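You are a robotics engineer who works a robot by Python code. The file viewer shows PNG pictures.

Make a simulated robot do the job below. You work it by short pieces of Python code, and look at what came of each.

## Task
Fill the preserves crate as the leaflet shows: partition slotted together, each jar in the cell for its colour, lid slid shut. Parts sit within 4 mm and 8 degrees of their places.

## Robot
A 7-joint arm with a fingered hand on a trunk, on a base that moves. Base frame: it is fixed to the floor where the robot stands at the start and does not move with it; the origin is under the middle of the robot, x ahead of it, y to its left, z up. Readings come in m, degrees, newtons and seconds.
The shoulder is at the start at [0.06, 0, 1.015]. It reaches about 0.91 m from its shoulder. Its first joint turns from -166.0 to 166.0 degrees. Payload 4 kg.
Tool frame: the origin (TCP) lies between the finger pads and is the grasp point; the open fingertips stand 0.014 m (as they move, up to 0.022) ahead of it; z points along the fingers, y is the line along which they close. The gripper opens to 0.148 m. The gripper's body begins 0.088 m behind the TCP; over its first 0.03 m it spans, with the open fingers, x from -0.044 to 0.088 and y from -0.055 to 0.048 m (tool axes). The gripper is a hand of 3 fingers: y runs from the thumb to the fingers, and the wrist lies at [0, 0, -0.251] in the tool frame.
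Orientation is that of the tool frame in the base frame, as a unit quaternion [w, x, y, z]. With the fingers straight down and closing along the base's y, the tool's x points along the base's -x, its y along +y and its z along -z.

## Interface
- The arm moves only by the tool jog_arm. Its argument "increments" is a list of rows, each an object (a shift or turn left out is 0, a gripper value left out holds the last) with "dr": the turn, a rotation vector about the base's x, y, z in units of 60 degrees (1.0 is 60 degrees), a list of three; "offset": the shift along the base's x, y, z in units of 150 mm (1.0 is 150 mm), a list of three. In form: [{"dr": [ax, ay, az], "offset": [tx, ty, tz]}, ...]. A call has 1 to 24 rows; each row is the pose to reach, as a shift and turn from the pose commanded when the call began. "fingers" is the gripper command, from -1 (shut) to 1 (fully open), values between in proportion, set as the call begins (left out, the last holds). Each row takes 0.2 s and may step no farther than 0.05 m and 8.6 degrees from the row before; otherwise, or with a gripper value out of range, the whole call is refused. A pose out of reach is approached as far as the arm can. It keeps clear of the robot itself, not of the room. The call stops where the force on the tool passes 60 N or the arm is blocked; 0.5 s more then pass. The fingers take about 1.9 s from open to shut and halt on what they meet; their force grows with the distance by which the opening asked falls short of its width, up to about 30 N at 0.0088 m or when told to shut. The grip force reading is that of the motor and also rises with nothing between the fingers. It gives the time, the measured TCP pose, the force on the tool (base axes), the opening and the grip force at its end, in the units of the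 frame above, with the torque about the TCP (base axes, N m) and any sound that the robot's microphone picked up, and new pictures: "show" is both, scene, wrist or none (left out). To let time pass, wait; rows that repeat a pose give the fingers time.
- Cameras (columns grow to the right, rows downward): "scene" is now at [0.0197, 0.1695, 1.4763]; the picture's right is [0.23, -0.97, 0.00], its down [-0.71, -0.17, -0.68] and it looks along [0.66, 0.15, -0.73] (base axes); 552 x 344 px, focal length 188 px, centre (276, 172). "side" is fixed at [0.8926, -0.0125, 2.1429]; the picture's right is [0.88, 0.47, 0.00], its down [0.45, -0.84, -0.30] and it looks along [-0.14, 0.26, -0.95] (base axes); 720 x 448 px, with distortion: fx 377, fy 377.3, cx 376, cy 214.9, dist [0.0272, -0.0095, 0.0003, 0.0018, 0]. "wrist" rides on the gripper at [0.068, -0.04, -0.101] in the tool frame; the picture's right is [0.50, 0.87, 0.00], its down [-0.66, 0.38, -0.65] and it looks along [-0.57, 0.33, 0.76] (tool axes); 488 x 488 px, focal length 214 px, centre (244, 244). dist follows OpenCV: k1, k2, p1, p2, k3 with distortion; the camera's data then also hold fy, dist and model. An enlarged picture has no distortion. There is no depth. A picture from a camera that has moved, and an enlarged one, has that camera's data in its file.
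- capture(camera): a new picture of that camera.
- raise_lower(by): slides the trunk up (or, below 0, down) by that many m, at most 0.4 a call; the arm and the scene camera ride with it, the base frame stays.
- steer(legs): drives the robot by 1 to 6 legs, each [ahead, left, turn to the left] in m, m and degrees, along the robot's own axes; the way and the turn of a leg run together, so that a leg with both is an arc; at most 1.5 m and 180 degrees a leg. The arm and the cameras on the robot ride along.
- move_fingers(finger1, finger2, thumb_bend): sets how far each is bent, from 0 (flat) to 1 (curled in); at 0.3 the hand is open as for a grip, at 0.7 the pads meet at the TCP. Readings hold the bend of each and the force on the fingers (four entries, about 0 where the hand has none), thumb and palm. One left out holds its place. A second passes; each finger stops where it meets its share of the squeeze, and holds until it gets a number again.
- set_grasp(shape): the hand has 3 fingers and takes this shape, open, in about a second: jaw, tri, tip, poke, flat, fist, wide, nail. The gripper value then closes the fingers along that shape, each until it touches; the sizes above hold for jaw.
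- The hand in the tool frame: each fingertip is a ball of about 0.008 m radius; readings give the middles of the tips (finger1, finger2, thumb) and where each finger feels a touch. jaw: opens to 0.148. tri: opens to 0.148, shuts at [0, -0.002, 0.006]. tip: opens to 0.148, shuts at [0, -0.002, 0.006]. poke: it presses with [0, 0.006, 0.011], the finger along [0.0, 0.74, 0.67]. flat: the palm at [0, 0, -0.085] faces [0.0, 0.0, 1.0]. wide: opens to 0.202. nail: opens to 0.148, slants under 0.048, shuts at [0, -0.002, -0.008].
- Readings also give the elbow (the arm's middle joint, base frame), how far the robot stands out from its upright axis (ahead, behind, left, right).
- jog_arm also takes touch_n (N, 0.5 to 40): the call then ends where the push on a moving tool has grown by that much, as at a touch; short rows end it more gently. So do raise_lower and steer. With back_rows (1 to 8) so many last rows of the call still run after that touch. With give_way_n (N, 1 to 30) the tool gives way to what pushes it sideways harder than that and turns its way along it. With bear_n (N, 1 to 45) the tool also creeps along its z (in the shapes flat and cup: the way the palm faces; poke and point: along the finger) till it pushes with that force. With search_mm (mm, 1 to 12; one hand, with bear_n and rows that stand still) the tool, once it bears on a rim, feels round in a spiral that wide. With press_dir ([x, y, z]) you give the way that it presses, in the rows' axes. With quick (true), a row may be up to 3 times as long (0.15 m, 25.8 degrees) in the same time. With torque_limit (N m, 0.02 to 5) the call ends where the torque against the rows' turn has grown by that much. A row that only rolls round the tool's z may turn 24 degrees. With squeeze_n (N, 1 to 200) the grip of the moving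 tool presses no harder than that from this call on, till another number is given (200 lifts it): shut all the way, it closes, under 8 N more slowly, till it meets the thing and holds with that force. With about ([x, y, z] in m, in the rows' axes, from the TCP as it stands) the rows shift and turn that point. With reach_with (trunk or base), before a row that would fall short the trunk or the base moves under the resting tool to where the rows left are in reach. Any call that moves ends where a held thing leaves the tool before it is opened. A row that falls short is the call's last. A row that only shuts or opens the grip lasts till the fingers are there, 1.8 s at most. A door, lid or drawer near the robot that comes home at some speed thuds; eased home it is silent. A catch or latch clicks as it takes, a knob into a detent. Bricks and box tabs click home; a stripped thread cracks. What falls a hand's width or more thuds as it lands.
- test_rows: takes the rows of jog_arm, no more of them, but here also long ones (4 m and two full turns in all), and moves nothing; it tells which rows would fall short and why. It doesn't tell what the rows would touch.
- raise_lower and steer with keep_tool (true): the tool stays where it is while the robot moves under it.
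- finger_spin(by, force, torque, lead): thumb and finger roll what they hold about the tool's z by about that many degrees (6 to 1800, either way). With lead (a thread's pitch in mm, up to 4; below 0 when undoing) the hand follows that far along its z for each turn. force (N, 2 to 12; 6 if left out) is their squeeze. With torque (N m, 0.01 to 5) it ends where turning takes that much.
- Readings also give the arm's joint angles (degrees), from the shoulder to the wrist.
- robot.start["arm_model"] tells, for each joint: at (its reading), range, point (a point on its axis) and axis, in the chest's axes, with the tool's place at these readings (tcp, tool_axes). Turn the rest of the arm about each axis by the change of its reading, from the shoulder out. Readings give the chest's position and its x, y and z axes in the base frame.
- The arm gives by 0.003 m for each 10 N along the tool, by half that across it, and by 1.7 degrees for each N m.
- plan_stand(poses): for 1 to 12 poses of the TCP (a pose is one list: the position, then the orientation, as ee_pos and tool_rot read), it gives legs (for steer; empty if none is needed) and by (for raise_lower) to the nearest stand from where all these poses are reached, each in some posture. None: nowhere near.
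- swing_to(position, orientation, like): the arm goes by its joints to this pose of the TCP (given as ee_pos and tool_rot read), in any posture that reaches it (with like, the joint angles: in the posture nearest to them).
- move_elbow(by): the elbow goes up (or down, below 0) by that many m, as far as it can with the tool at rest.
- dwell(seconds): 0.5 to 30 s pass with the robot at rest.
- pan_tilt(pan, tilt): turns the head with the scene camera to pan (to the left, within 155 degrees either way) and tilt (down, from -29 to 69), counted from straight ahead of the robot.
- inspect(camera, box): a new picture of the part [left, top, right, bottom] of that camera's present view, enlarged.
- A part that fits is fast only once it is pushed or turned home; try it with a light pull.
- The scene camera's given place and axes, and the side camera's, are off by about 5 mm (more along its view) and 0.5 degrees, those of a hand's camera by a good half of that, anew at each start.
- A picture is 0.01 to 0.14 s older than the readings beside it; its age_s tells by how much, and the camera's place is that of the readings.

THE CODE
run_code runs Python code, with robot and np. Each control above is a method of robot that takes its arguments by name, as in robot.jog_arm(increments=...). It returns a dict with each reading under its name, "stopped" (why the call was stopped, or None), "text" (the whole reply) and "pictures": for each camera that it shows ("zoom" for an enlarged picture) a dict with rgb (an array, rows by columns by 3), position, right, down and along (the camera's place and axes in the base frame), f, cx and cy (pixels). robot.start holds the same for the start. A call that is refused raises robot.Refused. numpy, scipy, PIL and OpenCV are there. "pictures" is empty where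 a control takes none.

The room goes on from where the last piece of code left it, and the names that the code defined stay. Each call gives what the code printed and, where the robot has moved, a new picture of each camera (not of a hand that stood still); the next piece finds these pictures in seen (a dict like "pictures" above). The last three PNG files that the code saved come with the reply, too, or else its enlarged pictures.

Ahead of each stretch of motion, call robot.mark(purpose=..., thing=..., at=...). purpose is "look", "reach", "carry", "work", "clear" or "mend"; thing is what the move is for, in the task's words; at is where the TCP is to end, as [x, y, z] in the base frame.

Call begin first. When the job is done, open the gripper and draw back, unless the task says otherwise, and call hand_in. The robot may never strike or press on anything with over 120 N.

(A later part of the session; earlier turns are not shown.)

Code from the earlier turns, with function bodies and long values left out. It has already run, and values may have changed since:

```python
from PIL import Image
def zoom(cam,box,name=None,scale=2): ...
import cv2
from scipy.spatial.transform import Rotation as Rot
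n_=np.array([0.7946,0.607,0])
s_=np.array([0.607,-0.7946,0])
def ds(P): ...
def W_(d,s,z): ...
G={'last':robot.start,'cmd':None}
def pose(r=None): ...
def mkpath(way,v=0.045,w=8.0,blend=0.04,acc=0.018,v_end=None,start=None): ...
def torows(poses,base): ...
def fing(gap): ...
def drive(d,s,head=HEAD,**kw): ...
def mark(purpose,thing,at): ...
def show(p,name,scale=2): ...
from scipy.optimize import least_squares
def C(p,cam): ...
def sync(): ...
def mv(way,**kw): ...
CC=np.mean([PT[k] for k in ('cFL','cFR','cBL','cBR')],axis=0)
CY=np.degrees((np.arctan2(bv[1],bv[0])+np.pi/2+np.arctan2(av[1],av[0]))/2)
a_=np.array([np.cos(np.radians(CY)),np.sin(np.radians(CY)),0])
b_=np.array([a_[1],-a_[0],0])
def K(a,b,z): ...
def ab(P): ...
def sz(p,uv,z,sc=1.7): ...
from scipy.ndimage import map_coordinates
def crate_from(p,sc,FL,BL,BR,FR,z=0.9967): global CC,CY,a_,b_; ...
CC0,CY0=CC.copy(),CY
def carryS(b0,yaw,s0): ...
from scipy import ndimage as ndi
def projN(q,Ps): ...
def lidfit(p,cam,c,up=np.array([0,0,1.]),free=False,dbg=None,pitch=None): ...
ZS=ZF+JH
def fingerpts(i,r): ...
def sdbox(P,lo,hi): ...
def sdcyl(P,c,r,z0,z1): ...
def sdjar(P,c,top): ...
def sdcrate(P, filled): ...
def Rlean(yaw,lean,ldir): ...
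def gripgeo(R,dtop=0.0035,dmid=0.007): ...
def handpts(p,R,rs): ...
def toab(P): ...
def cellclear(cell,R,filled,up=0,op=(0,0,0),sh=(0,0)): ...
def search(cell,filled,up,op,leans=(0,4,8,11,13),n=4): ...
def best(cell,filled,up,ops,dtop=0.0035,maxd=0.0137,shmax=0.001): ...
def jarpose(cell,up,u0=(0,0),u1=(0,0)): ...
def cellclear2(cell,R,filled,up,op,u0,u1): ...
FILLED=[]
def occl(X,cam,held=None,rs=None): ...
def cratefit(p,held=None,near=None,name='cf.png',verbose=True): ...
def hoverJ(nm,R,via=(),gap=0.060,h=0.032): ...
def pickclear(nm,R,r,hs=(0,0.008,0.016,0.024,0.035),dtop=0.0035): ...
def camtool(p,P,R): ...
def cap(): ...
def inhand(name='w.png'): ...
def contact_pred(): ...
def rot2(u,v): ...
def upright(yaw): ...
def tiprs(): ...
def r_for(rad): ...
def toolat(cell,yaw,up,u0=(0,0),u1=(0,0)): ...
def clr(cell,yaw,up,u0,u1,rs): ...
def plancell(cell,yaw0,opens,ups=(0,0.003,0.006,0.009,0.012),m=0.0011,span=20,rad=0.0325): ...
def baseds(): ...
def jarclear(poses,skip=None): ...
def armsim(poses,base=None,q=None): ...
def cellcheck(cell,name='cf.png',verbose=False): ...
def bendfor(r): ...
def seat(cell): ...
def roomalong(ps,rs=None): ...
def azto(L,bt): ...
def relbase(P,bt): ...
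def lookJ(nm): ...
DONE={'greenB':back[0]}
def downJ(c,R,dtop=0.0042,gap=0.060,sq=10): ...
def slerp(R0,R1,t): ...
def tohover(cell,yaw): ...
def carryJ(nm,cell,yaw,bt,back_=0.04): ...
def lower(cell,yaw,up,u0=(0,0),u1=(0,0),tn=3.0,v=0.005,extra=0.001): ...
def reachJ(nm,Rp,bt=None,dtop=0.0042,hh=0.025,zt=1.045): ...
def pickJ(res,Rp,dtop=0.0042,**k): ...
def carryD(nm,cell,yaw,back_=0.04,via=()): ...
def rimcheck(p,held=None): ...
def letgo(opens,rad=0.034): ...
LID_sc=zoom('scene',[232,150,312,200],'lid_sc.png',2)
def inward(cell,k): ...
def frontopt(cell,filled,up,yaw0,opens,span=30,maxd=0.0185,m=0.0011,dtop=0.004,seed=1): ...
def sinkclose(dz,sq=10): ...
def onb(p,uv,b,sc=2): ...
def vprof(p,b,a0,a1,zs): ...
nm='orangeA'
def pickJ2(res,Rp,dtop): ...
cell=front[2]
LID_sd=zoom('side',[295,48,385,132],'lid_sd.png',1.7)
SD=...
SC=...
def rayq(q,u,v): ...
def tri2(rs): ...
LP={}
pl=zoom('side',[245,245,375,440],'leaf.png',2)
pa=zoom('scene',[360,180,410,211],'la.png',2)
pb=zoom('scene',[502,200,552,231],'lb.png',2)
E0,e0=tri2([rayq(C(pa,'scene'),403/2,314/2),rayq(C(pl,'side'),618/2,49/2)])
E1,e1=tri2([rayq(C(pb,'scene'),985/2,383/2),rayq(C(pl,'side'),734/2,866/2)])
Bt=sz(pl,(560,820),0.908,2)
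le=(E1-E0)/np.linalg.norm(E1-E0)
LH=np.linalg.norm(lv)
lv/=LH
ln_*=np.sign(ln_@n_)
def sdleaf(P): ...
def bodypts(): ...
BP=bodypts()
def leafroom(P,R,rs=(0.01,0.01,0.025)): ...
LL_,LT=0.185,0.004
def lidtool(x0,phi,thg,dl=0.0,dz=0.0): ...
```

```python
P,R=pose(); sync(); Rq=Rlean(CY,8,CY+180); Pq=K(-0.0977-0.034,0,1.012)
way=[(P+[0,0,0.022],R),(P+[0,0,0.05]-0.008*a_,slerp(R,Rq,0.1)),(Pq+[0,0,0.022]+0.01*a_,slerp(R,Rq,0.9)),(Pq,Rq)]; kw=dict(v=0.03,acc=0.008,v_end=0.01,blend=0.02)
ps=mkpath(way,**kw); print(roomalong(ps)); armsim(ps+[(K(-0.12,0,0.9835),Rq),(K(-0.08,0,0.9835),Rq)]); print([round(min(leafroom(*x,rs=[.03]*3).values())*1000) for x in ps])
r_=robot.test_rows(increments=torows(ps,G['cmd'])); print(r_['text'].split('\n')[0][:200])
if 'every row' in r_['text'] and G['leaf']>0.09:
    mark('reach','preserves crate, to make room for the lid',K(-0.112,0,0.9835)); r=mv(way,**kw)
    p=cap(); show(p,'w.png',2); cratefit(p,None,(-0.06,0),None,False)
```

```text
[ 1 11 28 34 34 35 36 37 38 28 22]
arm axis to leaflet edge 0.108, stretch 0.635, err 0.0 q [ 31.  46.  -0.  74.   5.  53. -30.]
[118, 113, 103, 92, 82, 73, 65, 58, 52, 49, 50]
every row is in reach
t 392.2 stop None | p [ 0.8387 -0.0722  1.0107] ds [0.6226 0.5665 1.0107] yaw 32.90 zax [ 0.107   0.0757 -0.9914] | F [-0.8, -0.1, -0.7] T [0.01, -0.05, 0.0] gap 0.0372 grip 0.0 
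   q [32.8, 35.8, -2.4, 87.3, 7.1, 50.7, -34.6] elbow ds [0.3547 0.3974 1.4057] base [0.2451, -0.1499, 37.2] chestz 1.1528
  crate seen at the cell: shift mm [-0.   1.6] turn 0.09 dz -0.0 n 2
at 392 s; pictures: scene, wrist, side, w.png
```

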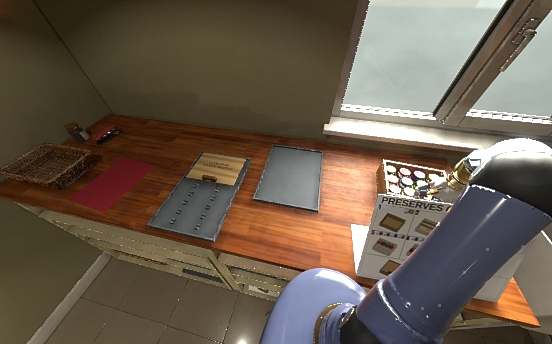

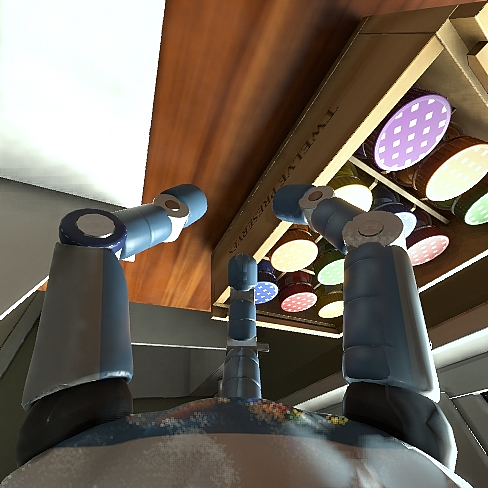

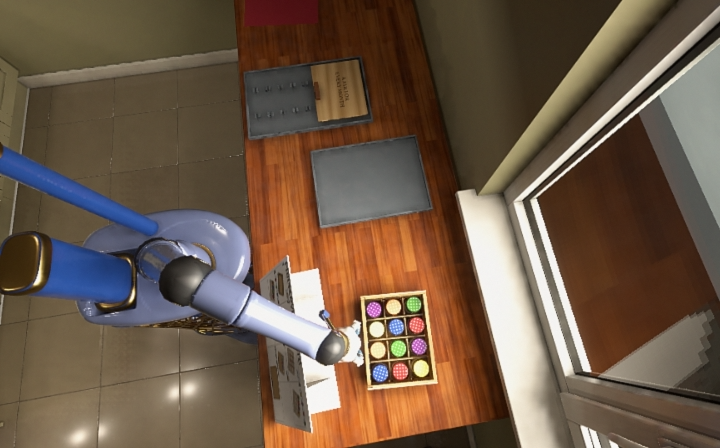

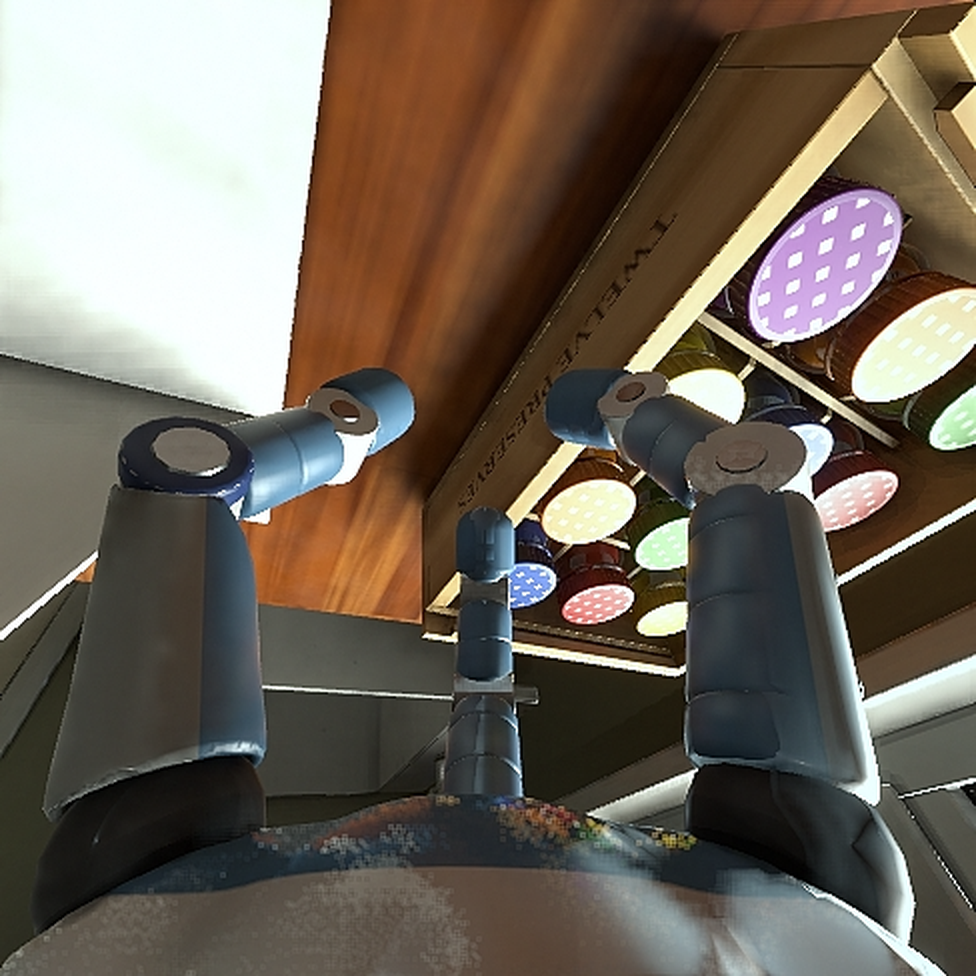

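```python
def jarcheck(pc):
    for k,c in DONE.items():
        try:
            f=lidfit(pc,'side',K(*c,ZS)); print('%-8s'%k,c,'off mm',np.round((ab(f['c'])[:2]-c)*1000,1),'n',f['n'],'pitch %.5f'%f['pitch'])
        except Exception as e: print(k,'-',e)
pc=zoom('side',[350,282,450,398],'c0.png',1.7); jarcheck(pc)
z=0.9825; a0=-0.0977-0.0145
way=[(K(a0-0.011,0,z),Rq),(K(a0+0.0325,0,z),Rq)]
mark('work','preserves crate, pushed back to make room for the lid',way[-1][0])
r=mv(way,v=0.005,acc=0.005,blend=0.008,touch_n=24,fingers=-1,squeeze_n=16); print(r['fingertips'],r['finger forces'])
pc=zoom('side',[355,280,455,396],'c.png',1.7)
```

```text
greenB   (0.06, -0.09) off mm [-0.1 -1.4] n 13 pitch 0.00846
yellowB  (0.06, 0.09) off mm [-1.4 -1.9] n 13 pitch 0.00844
redB     (0.06, -0.03) off mm [ 0.6 -0.7] n 13 pitch 0.00846
purpleB  (0.06, 0.03) off mm [ 0.4 -1.3] n 13 pitch 0.00846
redA     (0, 0.09) off mm [-1.6  0.5] n 13 pitch 0.00846
orangeB  (0, -0.09) off mm [-1.9  0.8] n 13 pitch 0.00845
blueB    (0, -0.03) off mm [ 0.4 -1.3] n 13 pitch 0.00847
greenA   (0, 0.03) off mm [-0.  -1.2] n 13 pitch 0.00846
purpleA  (-0.06, -0.09) off mm [-1.7  3.2] n 13 pitch 0.00846
blueA    (-0.06, 0.09) off mm [0.8 0.6] n 13 pitch 0.00846
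yellowA  (-0.06, -0.03) off mm [1.8 0.5] n 13 pitch 0.00844
orangeA  (-0.06, 0.03) off mm [ 0.2 -1.9] n 13 pitch 0.00846
t 396.0 stop stopped in row 15: the force on the tool changed by as much as was asked; the commanded pose now lies on the row's line, as far along as the tool got | p [ 0.8764 -0.0455  0.9833] ds [0.6688 0.5681 0.9833] yaw 32.85 zax [ 0.1143  0.0764 -0.9905] | F [-6.5, -3.4, 4.7] T [0.04, -0.06, 0.04] gap 0.0 grip 15.8 
   q [30.5, 44.2, -2.4, 77.3, 6.9, 51.9, -31.8] elbow ds [0.3887 0.4054 1.3683] base [0.2453, -0.1498, 37.2] chestz 1.1532
[[0.0045, -0.0007, 0.006], [-0.0064, -0.0007, 0.0043], [-0.0002, -0.0087, 0.0083]] [0.0, 0.0, 0.0, 0.0, 0.1, 0.0]
at 396 s; pictures: scene, wrist, side, c0.png, c.png
```

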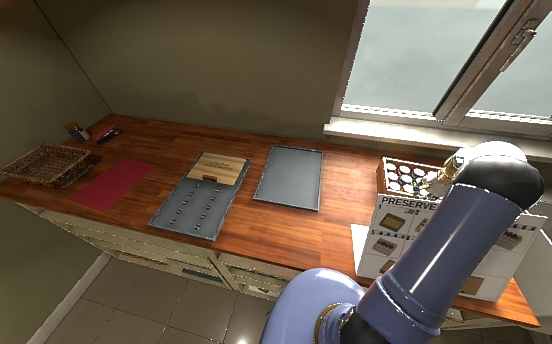

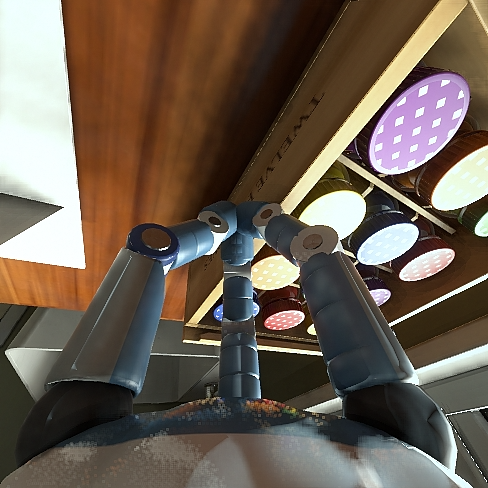

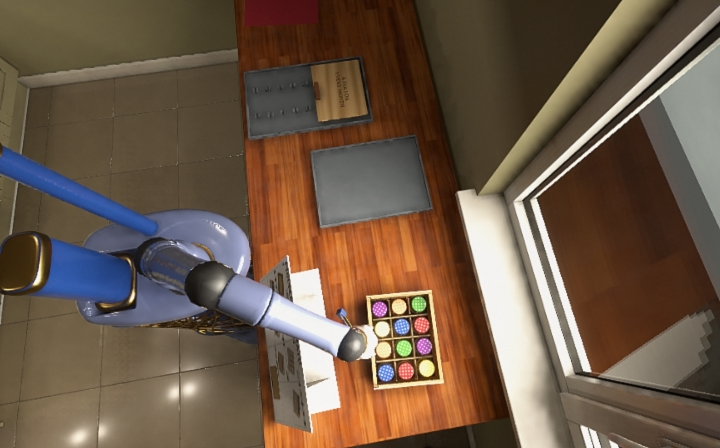

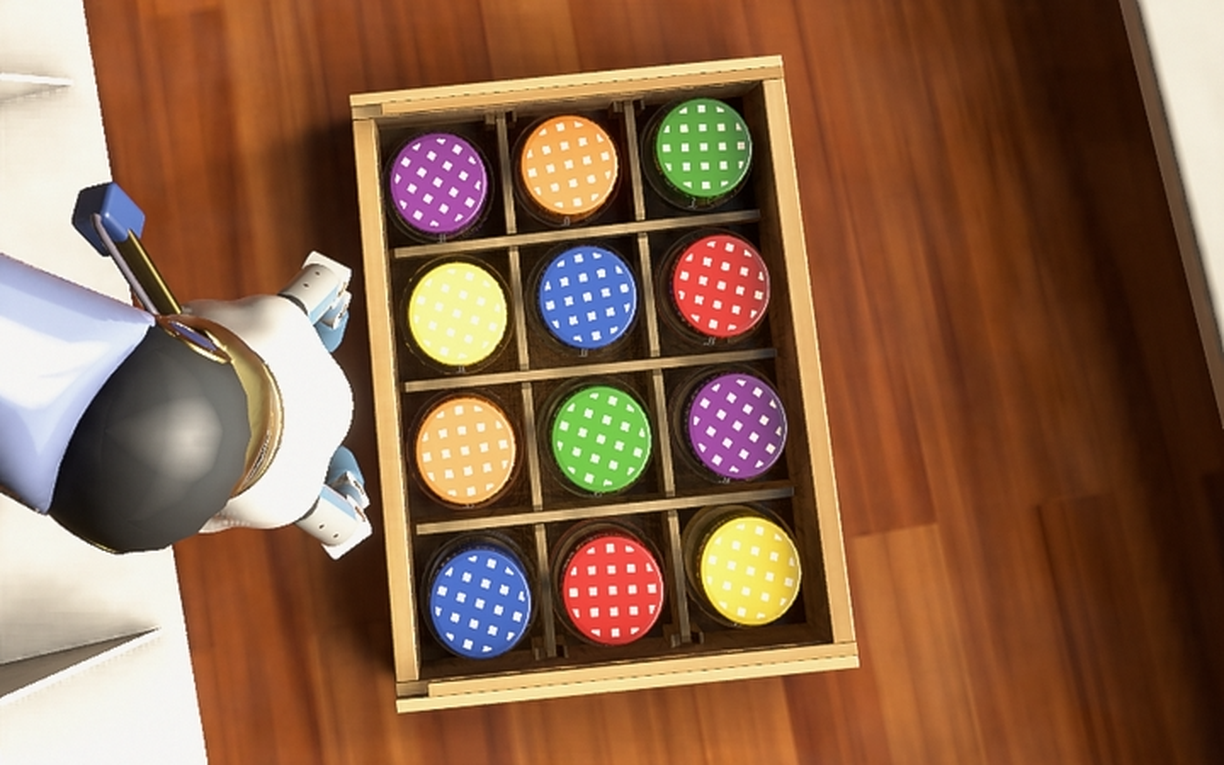

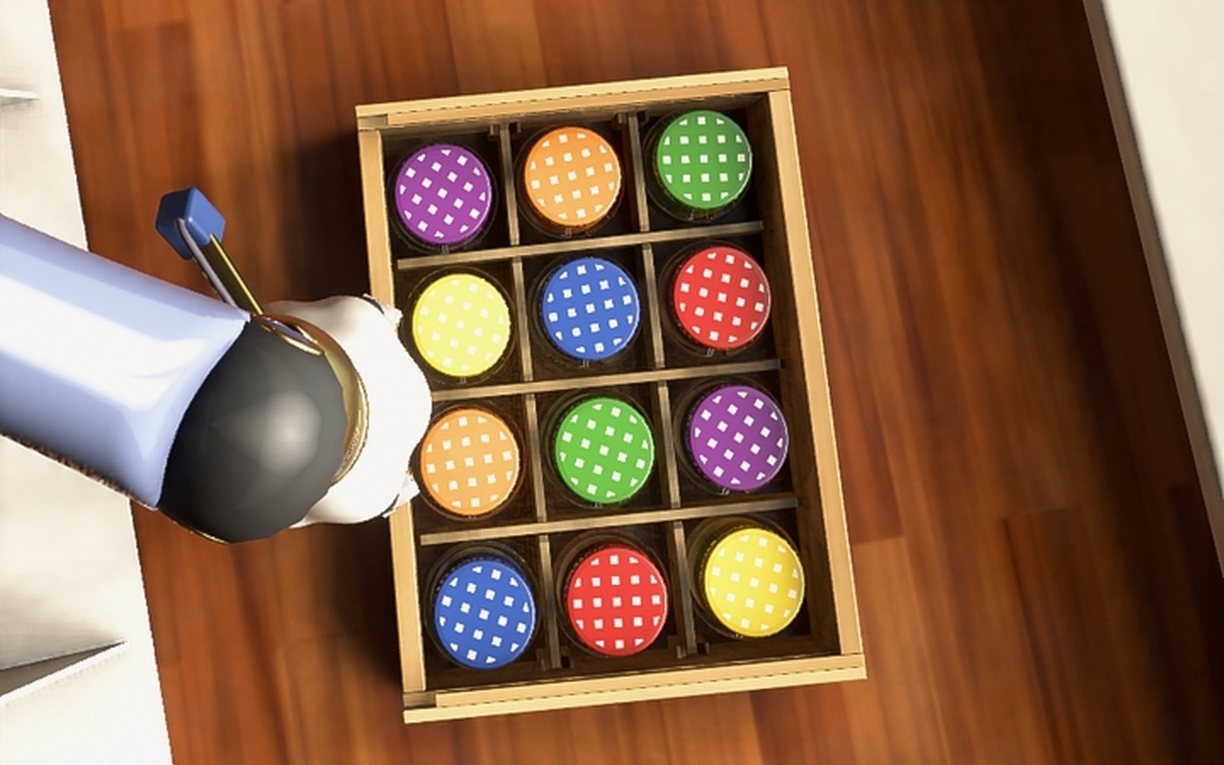

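```python
CCa=CC.copy(); crate_from(pc,1.7,(356,107),(788,67),(866,678),(404,723)); print('from start',np.linalg.norm(CC-CC0)*1000,CY-CY0)
rest=0.037-np.linalg.norm(CC-CC0); print(rest)
P,R=pose()
if rest>0.005:
    r=mv([(P+(rest+0.0035)*a_,R)],v=0.004,acc=0.004,touch_n=28); print(r['fingertips'])
    pc=zoom('side',[360,280,460,396],'c.png',1.7)
```

```text
crate shift [17.4028  1.1232] turn -0.13441850326698557 size 0.19594853038128704 0.2551849548143587
from start 22.620413471162205 0.3734715739295922
0.014379586528837793
t 397.3 stop None | p [ 0.8872 -0.04    0.9837] ds [0.6807 0.5703 0.9837] yaw 32.86 zax [ 0.116   0.0754 -0.9904] | F [-16.8, -10.8, 8.8] T [0.0, 0.04, 0.07] gap 0.0 grip 16.0 
   q [29.8, 46.4, -2.6, 73.4, 6.7, 53.4, -30.8] elbow ds [0.397  0.4081 1.36  ] base [0.2451, -0.1499, 37.2] chestz 1.1543
[[0.0063, -0.0042, 0.0054], [-0.0062, -0.0032, 0.0043], [0.0, -0.0104, 0.0086]]
at 397 s; pictures: scene, wrist, side, c.png
```

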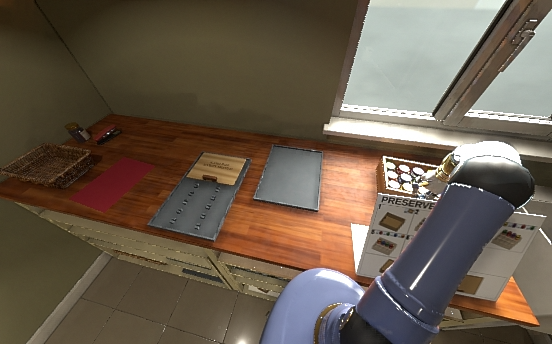

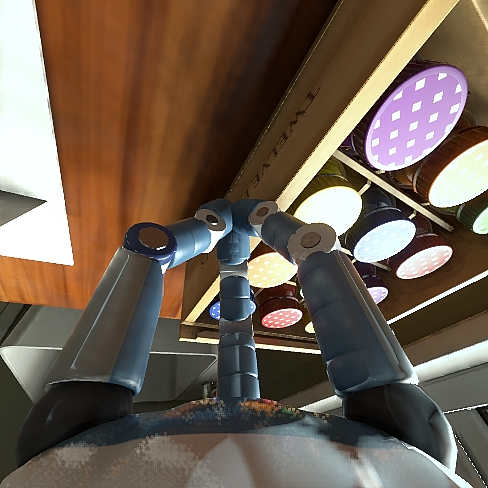

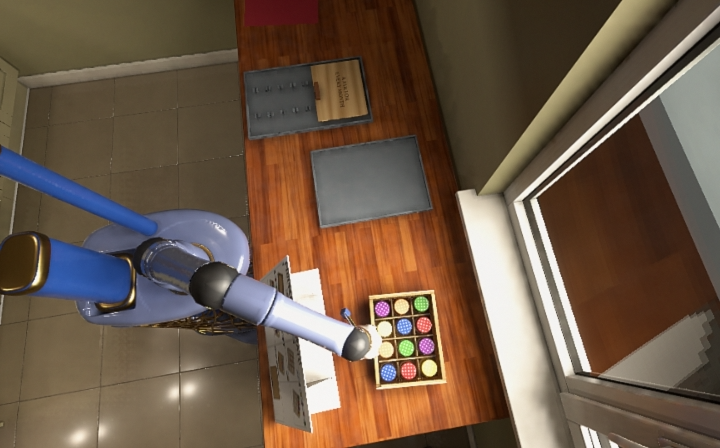

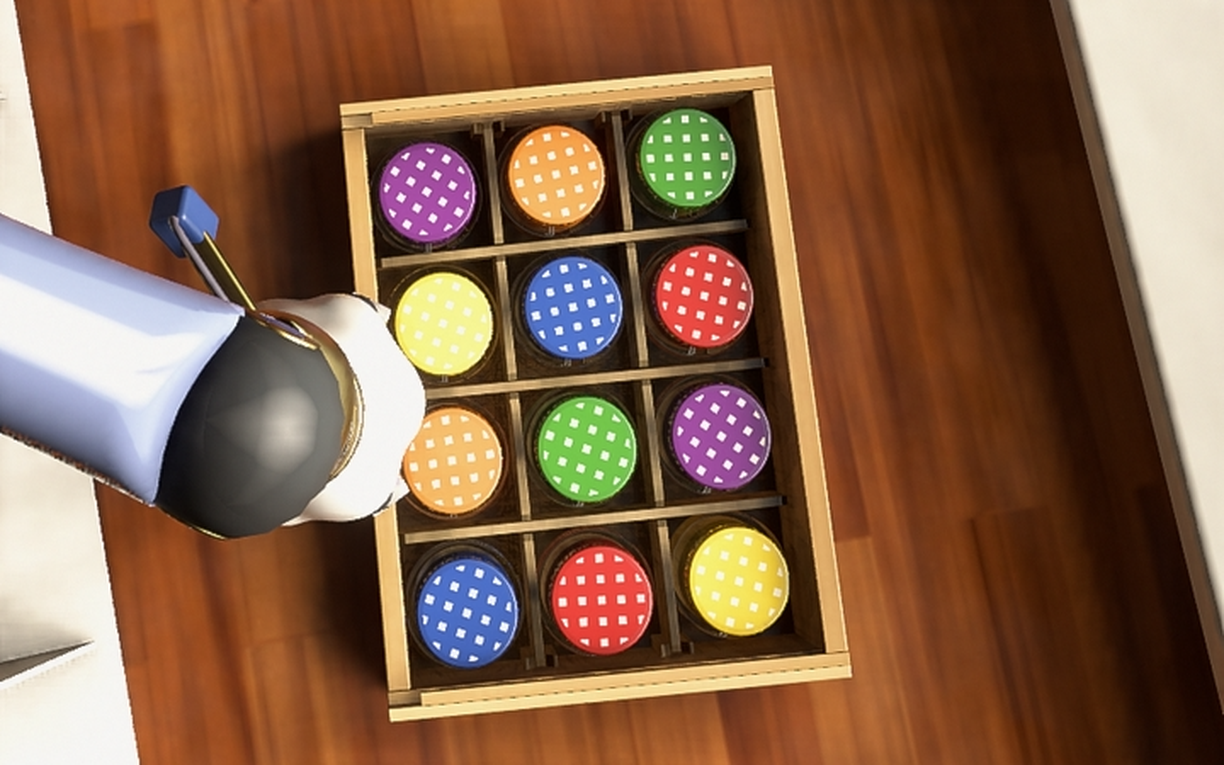

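```python
crate_from(pc,1.7,(340,105),(771,65),(851,677),(389,722)); print('from start',np.linalg.norm(CC-CC0)*1000,CY-CY0,ds(CC)); jarcheck(pc)
for thg in (-8,-5,-2,0,4):
    print('grip lean',thg,[ '%d/%d:%d%s'%(x0*1000,phi,min(leafroom(*lidtool(x0,phi,thg)).values())*1000,min((v,k) for k,v in leafroom(*lidtool(x0,phi,thg)).items())[1][0]) for x0,phi in ((-.003,30),(-.003,25),(-.003,18),(.008,22),(.012,15),(.018,10),(.03,5),(.05,2.5))])
```

```text
crate shift [7.6201 0.0319] turn 0.011521645437397865 size 0.19579501612929912 0.25569613651273887
from start 30.23910346742571 0.38499321936699005 [0.7837 0.5791 0.    ]
greenB   (0.06, -0.09) off mm [-2.6 -2. ] n 13 pitch 0.00845
yellowB  (0.06, 0.09) off mm [-2.5 -2.2] n 13 pitch 0.00844
redB     (0.06, -0.03) off mm [-2.6 -1.2] n 13 pitch 0.00845
purpleB  (0.06, 0.03) off mm [-2.6 -1.7] n 13 pitch 0.00846
redA     (0, 0.09) off mm [-2.5  0.1] n 13 pitch 0.00845
orangeB  (0, -0.09) off mm [-2.8  0.4] n 13 pitch 0.00846
blueB    (0, -0.03) off mm [-1.5 -1.6] n 13 pitch 0.00845
greenA   (0, 0.03) off mm [-2.2 -1.7] n 13 pitch 0.00846
purpleA  (-0.06, -0.09) off mm [-1.9  2.7] n 13 pitch 0.00846
blueA    (-0.06, 0.09) off mm [-1.   0.2] n 13 pitch 0.00845
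yellowA  (-0.06, -0.03) off mm [0.  0.2] n 13 pitch 0.00844
orangeA  (-0.06, 0.03) off mm [-1.5 -2.2] n 13 pitch 0.00844
grip lean -8 ['-3/30:18f', '-3/25:12f', '-3/18:2b', '8/22:18f', '12/15:7b', '18/10:0b', '30/5:3b', '50/2:18b']
grip lean -5 ['-3/30:20f', '-3/25:16f', '-3/18:7b', '8/22:22f', '12/15:14b', '18/10:6b', '30/5:8b', '50/2:23b']
grip lean -2 ['-3/30:22f', '-3/25:18f', '-3/18:11f', '8/22:25f', '12/15:20b', '18/10:13b', '30/5:13b', '50/2:29b']
grip lean 0 ['-3/30:24f', '-3/25:19f', '-3/18:14f', '8/22:27f', '12/15:23b', '18/10:18b', '30/5:17b', '50/2:32b']
grip lean 4 ['-3/30:28f', '-3/25:23f', '-3/18:18f', '8/22:30f', '12/15:30f', '18/10:26b', '30/5:26b', '50/2:41b']
at 397 s; pictures: none, as the robot has not moved
```

```python
hc=np.mean([LP[k] for k in ('hLF','hLB','hRF','hRB')],axis=0); ZL=0.9272; hc[2]=ZL+0.010
v_=LP['FR']-LP['FL']+LP['BR1']-LP['BL1']; LY=np.degrees(np.arctan2(v_[1],v_[0]))+90; print('handle',ds(hc),'lid heading',LY)
Rg=Rlean(LY,1.0,LY); pg=hc-Rg@np.array([0,-0.0055,0.006]); bt=(0.10,0.05); ph=pg+[0,0,0.045]
P,R=pose(); sync(); pe=relbase(ph,bt)
way=[(P-0.018*a_+[0,0,0.004],R),(P-0.018*a_+[0,0,0.05],R),(W_(0.67,0.30,1.04),slerp(R,Rg,0.7)),(pe+0.06*s_+[0,0,0.025],Rg),(pe,Rg)]; kw=dict(v=0.042,acc=0.008,v_end=0.012,blend=0.025)
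ps=mkpath(way,**kw); print(roomalong(ps,[0.008]*3)); q1=armsim(ps); print([round(min(leafroom(*x).values())*1000) for x in ps]); lf=G['leaf']; armsim([(pg,Rg)],base=bt,q=q1)
r_=robot.test_rows(increments=torows(ps[:24],G['cmd'])); print(len(ps),r_['text'].split('\n')[0][:200])
if 'every row' in r_['text'] and lf>0.09:
    mark('reach','lid',pg); r=mv(way,**kw)
    if not r['stopped']:
        drive(*bt); pw=cap(); show(pw,'w.png',2); pc=zoom('side',[360,280,460,396],'c.png',1.7); LF=zoom('scene',[400,195,552,310],'leaflet.png',2)
```

```text
handle [ 0.6254 -0.336   0.9372] lid heading 37.40337848519265
[  -2   10   25   40   43   36   35   52 1000 1000 1000 1000 1000 1000
 1000 1000 1000 1000 1000 1000 1000 1000]
arm axis to leaflet edge 0.127, stretch 0.621, err 0.0 q [-38.  56.   3.  54.  -2.  71.  40.]
[92, 86, 81, 80, 84, 90, 95, 100, 105, 111, 111, 118, 137, 164, 196, 231, 267, 305, 343, 375, 397, 408]
arm axis to leaflet edge 0.427, stretch 0.614, err 0.0 q [-38.  58.   3.  58.  -2.  65.  40.]
22 every row is in reach
t 402.1 stop None | p [0.4411 0.4839 0.9861] ds [ 0.6442 -0.1168  0.9861] yaw 37.28 zax [-0.008  -0.0072 -0.9999] | F [0.8, 0.4, 0.9] T [0.03, 0.01, 0.01] gap 0.0 grip 15.5 
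   q [-37.8, 56.8, 2.8, 52.4, -2.0, 71.4, 39.8] elbow ds [0.3984 0.0871 1.3033] base [0.2451, -0.1499, 37.2] chestz 1.1531
t 404.5 stop None | p [0.2995 0.6614 0.9847] ds [ 0.6395 -0.3438  0.9847] yaw 37.28 zax [-0.0107 -0.0081 -0.9999] | F [-0.3, -1.1, -0.9] T [-0.03, 0.04, 0.04] gap 0.0 grip 15.5 
   q [-37.8, 56.8, 2.8, 52.5, -1.9, 71.3, 39.8] elbow ds [ 0.396  -0.1388  1.3047] base [0.1071, 0.0266, 37.2] chestz 1.1534
   base ds [0.1012 0.0439 0.    ] chest ds [0.101  0.0451 1.1534]
at 404 s; pictures: scene, wrist, side, w.png, c.png, leaflet.png
```

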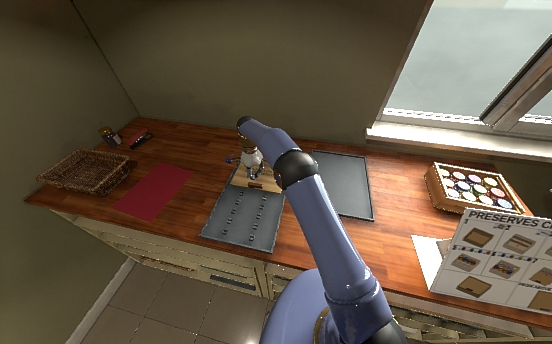

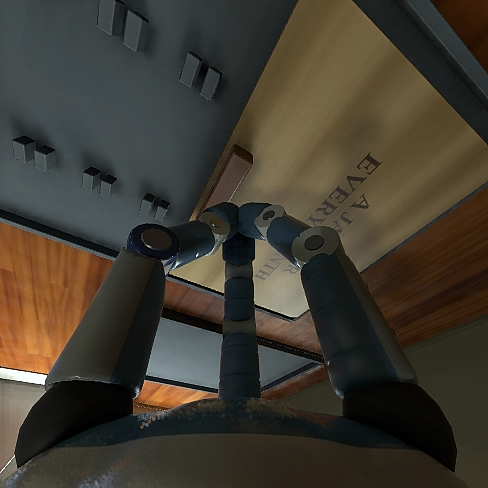

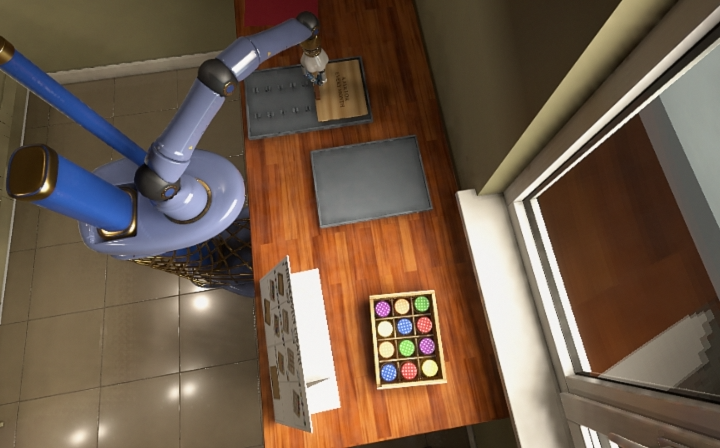

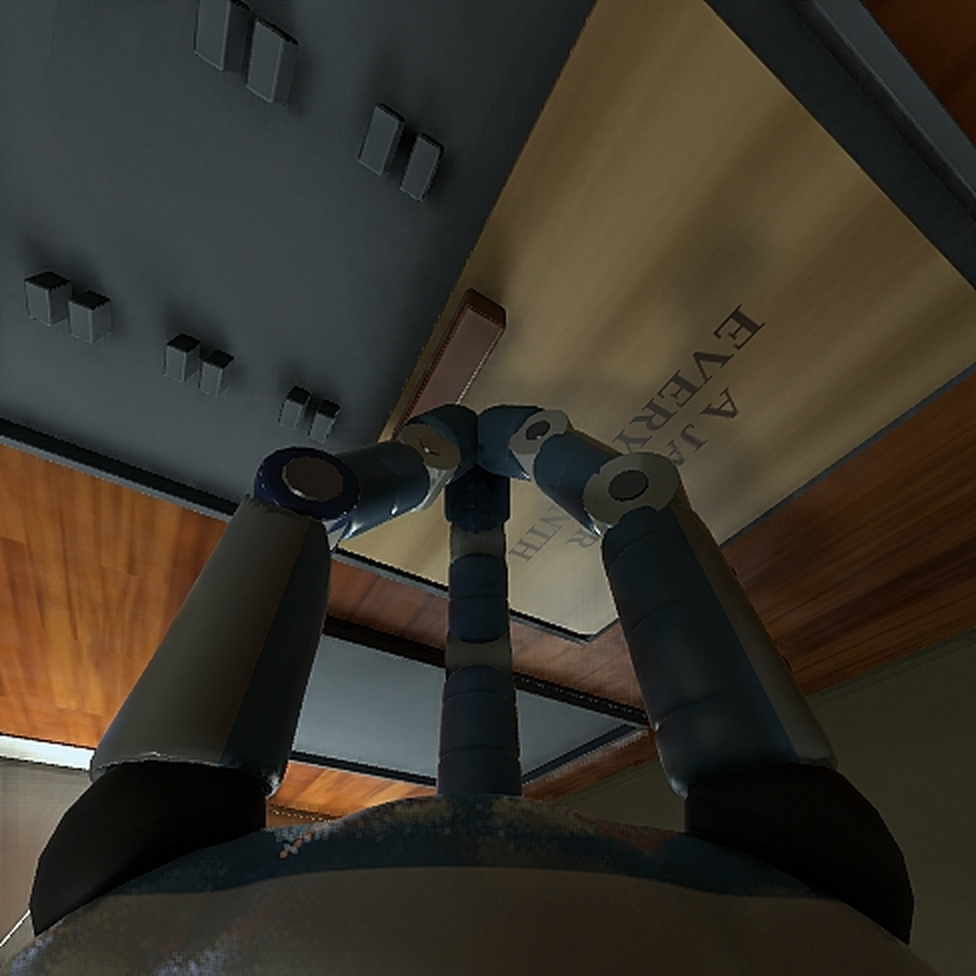

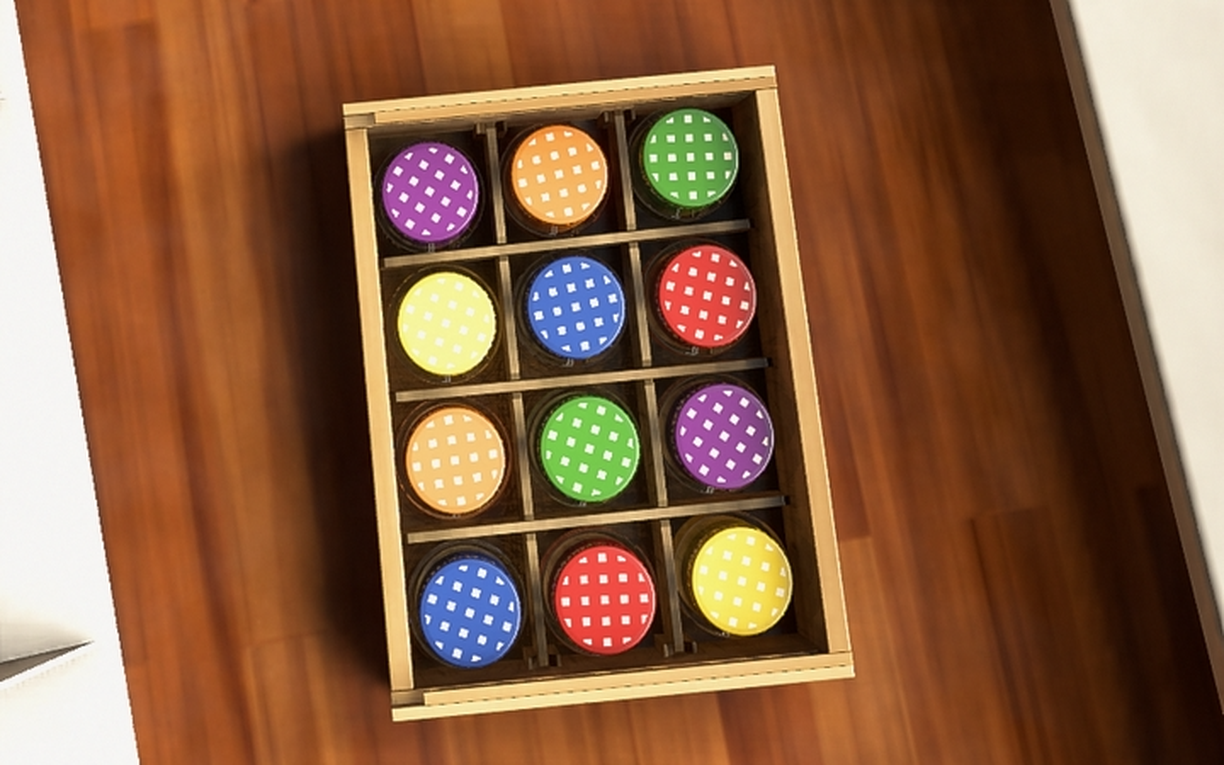

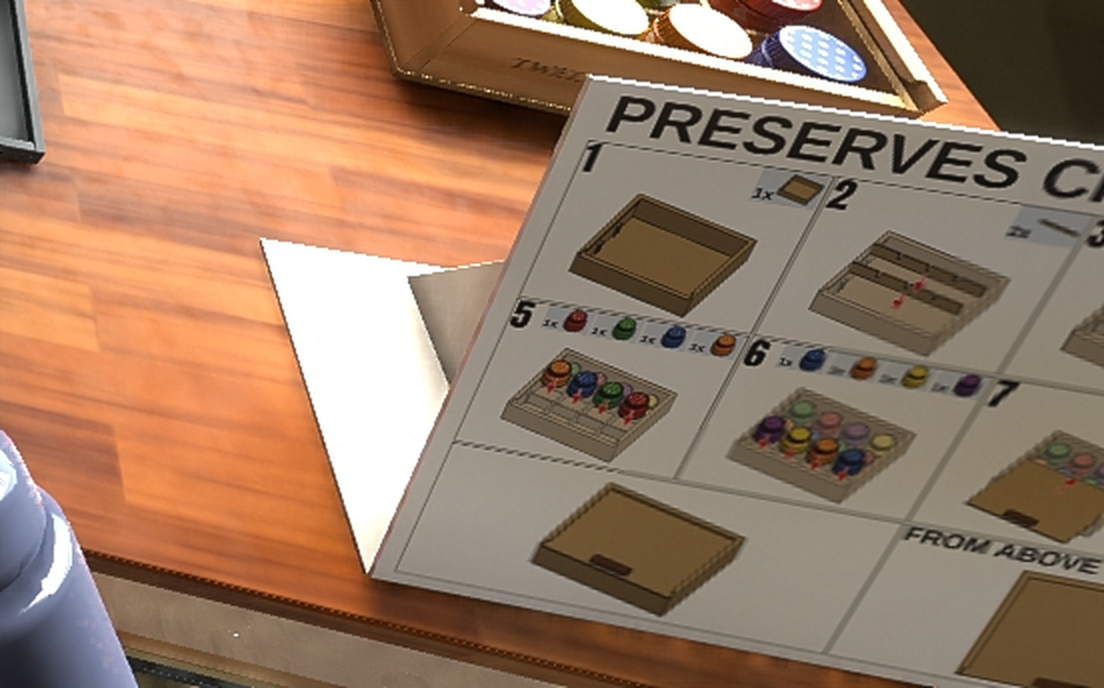

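```python
crate_from(pc,1.7,(343,104),(774,65),(854,677),(392,722))
LW,LL_=0.2442,0.1847
def lidframe(o,yaw): 
    x=np.array([np.cos(np.radians(yaw)),np.sin(np.radians(yaw)),0]); return np.array(o,float),np.c_[x,np.cross([0,0,1.],x),[0,0,1.]]   # x to the leading edge, y to the left
def handmask(q,W=488):
    m=np.zeros((W,W),np.uint8); P,R=pose(); S,rad=handpts(P,R,tiprs())
    for s,r in zip(S,rad):
        s2=np.vstack([np.linspace(s[i],s[i+1],4) for i in range(len(s)-1)]); r2=np.concatenate([np.linspace(r[i],r[i+1],4) for i in range(len(s)-1)])
        for X,rr in zip(s2,r2):
            z=(X-q['position'])@q['along']; u=projN(q,X); cv2.circle(m,(int(u[0]),int(u[1])),int(214*(rr+0.004)/max(z,0.02)*1.15)+3,1,-1)
    m[392:]=1; return m
def boardfit(p,o,B,name='w.png',wins=(14,7,3.5,2.5),fix=False):
    q=C(p,'wrist'); img=ndi.gaussian_filter(np.asarray(p['rgb']).astype(float),(0.6,0.6,0)); m=handmask(q); w=LW/2
    E=[('left',(0.003,w,0),(LL_-.01,w,0),(0,1,0)),('right',(0.003,-w,0),(LL_-.01,-w,0),(0,-1,0)),('lead',(LL_,-w+.006,0),(LL_,w-.006,0),(1,0,0)),('front',(0,-w+.003,-LT),(0,w-.003,-LT),(-1,0,0))]
    for win in wins:
        obs=[]
        for k,(n,A,Bb,nv) in enumerate(E):
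            L=np.linspace(A,Bb,70); X=o+L@B.T; d=np.array(Bb)-A; d=d/np.linalg.norm(d)
            for l,x in zip(L,X):
                if (x-q['position'])@q['along']<0.02: continue
                u=projN(q,x); tn=projN(q,x+B@d*1e-3)-u; tn/=np.linalg.norm(tn); nn=np.array([-tn[1],tn[0]]); nn*=np.sign(nn@(projN(q,x+B@np.array(nv)*1e-3)-u))
                if not(5<u[0]<483 and 5<u[1]<483) or m[int(u[1]),int(u[0])]: continue
                t=np.arange(-win,win+.01,.25); S=u+t[:,None]*nn-.5; g=map_coordinates(img[...,1],[S[:,1],S[:,0]],order=1,mode='nearest'); dg=np.abs(ndi.gaussian_filter1d(g,2,order=1)); j=np.argmax(dg)
                if dg[j]>0.8 and 0<j<len(t)-1: obs.append((k,l,u+t[j]*nn,nn))
        Ls=np.array([x[1] for x in obs]); U=np.array([x[2] for x in obs]); N=np.array([x[3] for x in obs]); ks=np.array([x[0] for x in obs])
        def fn(x):
            e=((projN(q,o+x[:3]+Ls@(Rot.from_rotvec(x[3:]).as_matrix()@B).T)-U)*N).sum(1); return np.r_[e,x[3:5]*(1e4 if fix else 1)]
        s=least_squares(fn,np.zeros(6),x_scale=[1e-3]*3+[1e-2]*3,loss='cauchy',f_scale=max(0.3,win/6)); o=o+s.x[:3]; B=Rot.from_rotvec(s.x[3:]).as_matrix()@B
    print('  edges',{E[k][0]:(int((ks==k).sum()),round(float(np.median(np.abs(s.fun[:-2][ks==k]))),2)) for k in set(ks)})
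    if name:
        v=cv2.resize(np.clip(np.asarray(p['rgb']).astype(float)*1.4,0,255).astype(np.uint8),None,fx=2,fy=2,interpolation=cv2.INTER_CUBIC)
        H=[((HX0,-HW,HH),(HX0,HW,HH)),((HX1,-HW,HH),(HX1,HW,HH)),((HX0,HW,HH),(HX1,HW,HH)),((HX0,HW,0),(HX1,HW,0)),((HX0,-HW,0),(HX0,HW,0))]
        for A,Bb in [(e[1],e[2]) for e in E]+H:
            X=o+np.linspace(A,Bb,60 if np.linalg.norm(np.array(A)-Bb)>.1 else 12)@B.T; X=X[(X-q['position'])@q['along']>0.02]
            for u in projN(q,X)*2-.5:
                if abs(u).max()<3000: cv2.circle(v,(int(round(u[0])),int(round(u[1]))),1,(0,255,0),-1)
        Image.fromarray(v).save(name)
    return o,B
HX0,HX1,HW,HH=0.0045,0.0195,0.035,0.018
o0=(LP['FL']+LP['FR'])/2; o0[2]=ZL; o,B=lidframe(o0,LY)
o1,B1=boardfit(pw,o,B,fix=True); print('shift ds',(ds(o1)-ds(o))*1000,'yaw',np.degrees(np.arctan2(B1[1,0],B1[0,0])))
o2,B2=boardfit(pw,o1,B1,None,wins=(3,2.5)); print('free',(ds(o2)-ds(o))*1000,np.degrees(B2[2,:2]))
hz=zoom('wrist',[195,125,285,215],'h.png',2)
```

```text
crate shift [1.313 0.005] turn -0.04450470685715402 size 0.19578285360781122 0.25590888454309446
  edges {'left': (49, 0.0), 'right': (28, 0.24), 'lead': (25, 0.25), 'front': (34, 0.23)}
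shift ds [-0.0892  1.703   0.062 ] yaw 37.11488553932653
  edges {'left': (49, 0.01), 'right': (28, 0.02), 'lead': (26, 0.01), 'front': (34, 0.24)}
free [-0.0651  1.4608 -0.1613] [ 0.068  -0.2426]
at 404 s; pictures: w.png, h.png
```

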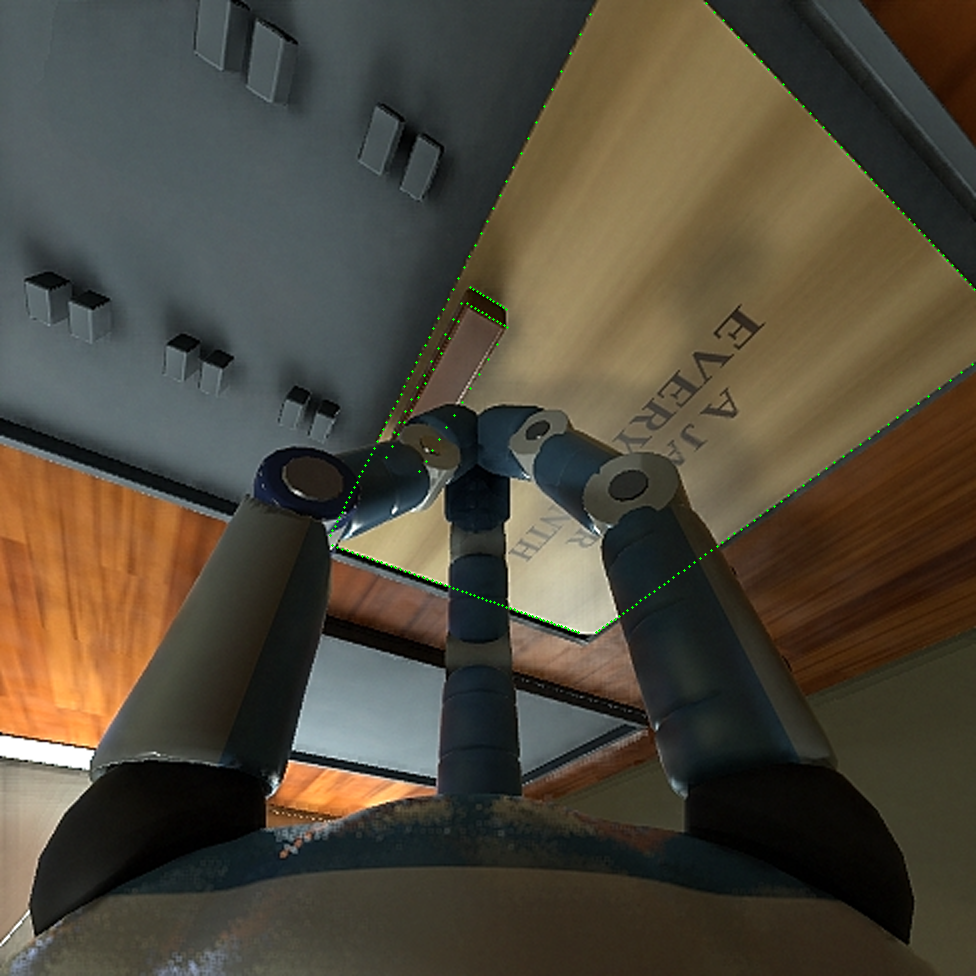

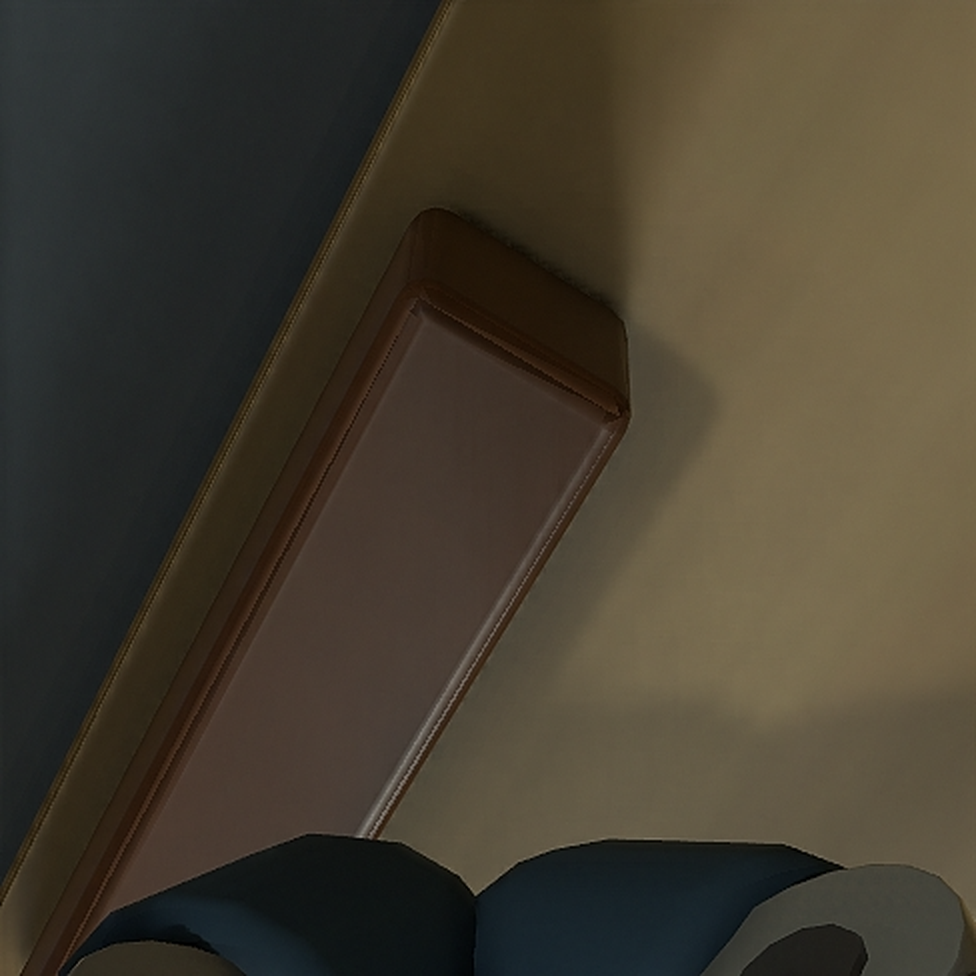

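```python
o,B=o1,B1; LY=np.degrees(np.arctan2(B[1,0],B[0,0])); Rg=Rlean(LY,1.0,LY); hc=o+B@[0.012,0,0.0095]; pg=hc-Rg@np.array([0,-0.0055,0.006])
r=mv([(pg+[0,0,0.026],Rg),(pg-[0,0,0.001],Rg)],v=0.005,acc=0.005,blend=0.008,touch_n=3,fingers=fing(0.05))
def lidnow(name='w.png',**k):
    p=cap(); P,R=pose(); o,B=boardfit(p,P+R@G['lo'],R@G['lB'],name,**k); lo,lB=R.T@(o-P),R.T@B
    rv=np.degrees(Rot.from_matrix(G['lB'].T@lB).as_rotvec()); print('  lid moved in hand',np.round((lo-G['lo'])*1000,1),'turned (roll,droop,yaw)',np.round(rv,1))
    G['lo'],G['lB'],G['pw']=lo,lB,p; T=(np.array(G['last']['fingertips'])-lo)@lB
    print('  tips in lid frame',np.round(T*1000,1).tolist(),'| lid pitch down %.1f roll %.1f heading %.1f'%(-np.degrees(np.arcsin(B[2,0])),np.degrees(np.arcsin(B[2,1])),np.degrees(np.arctan2(B[1,0],B[0,0]))),'| hand lean on lid %.1f'%np.degrees(np.arcsin(-lB[2,0])),'ff',G['last']['finger forces'])
    return o,B
P,R=pose(); G['lo'],G['lB']=R.T@(o-P),R.T@B; o,B=lidnow(fix=True)
```

```text
t 406.9 stop None | p [0.2988 0.6468 0.9415] ds [ 0.63   -0.3326  0.9415] yaw 37.28 zax [-0.0107 -0.0081 -0.9999] | F [0.0, -0.2, 0.1] T [-0.03, 0.0, 0.0] gap 0.0495 grip 0.1 
   q [-37.4, 56.7, 2.7, 60.4, -2.0, 63.5, 39.6] elbow ds [ 0.403  -0.1395  1.3094] base [0.1074, 0.0264, 37.2] chestz 1.1534
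  edges {'left': (1, 0.1), 'right': (41, 0.2), 'lead': (10, 0.15), 'front': (56, 0.1)}
  lid moved in hand [-0.6 -0.3  0.9] turned (roll,droop,yaw) [-0. -0. -0.]
  tips in lid frame [[33.6, 28.3, 8.6], [34.6, -28.1, 8.6], [-16.0, -0.9, 9.9]] | lid pitch down 0.0 roll -0.0 heading 37.1 | hand lean on lid 0.8 ff [0.0, 0.1, 0.1, 0.1, 0.0, 0.1]
at 407 s; pictures: scene, wrist, side, w.png
```

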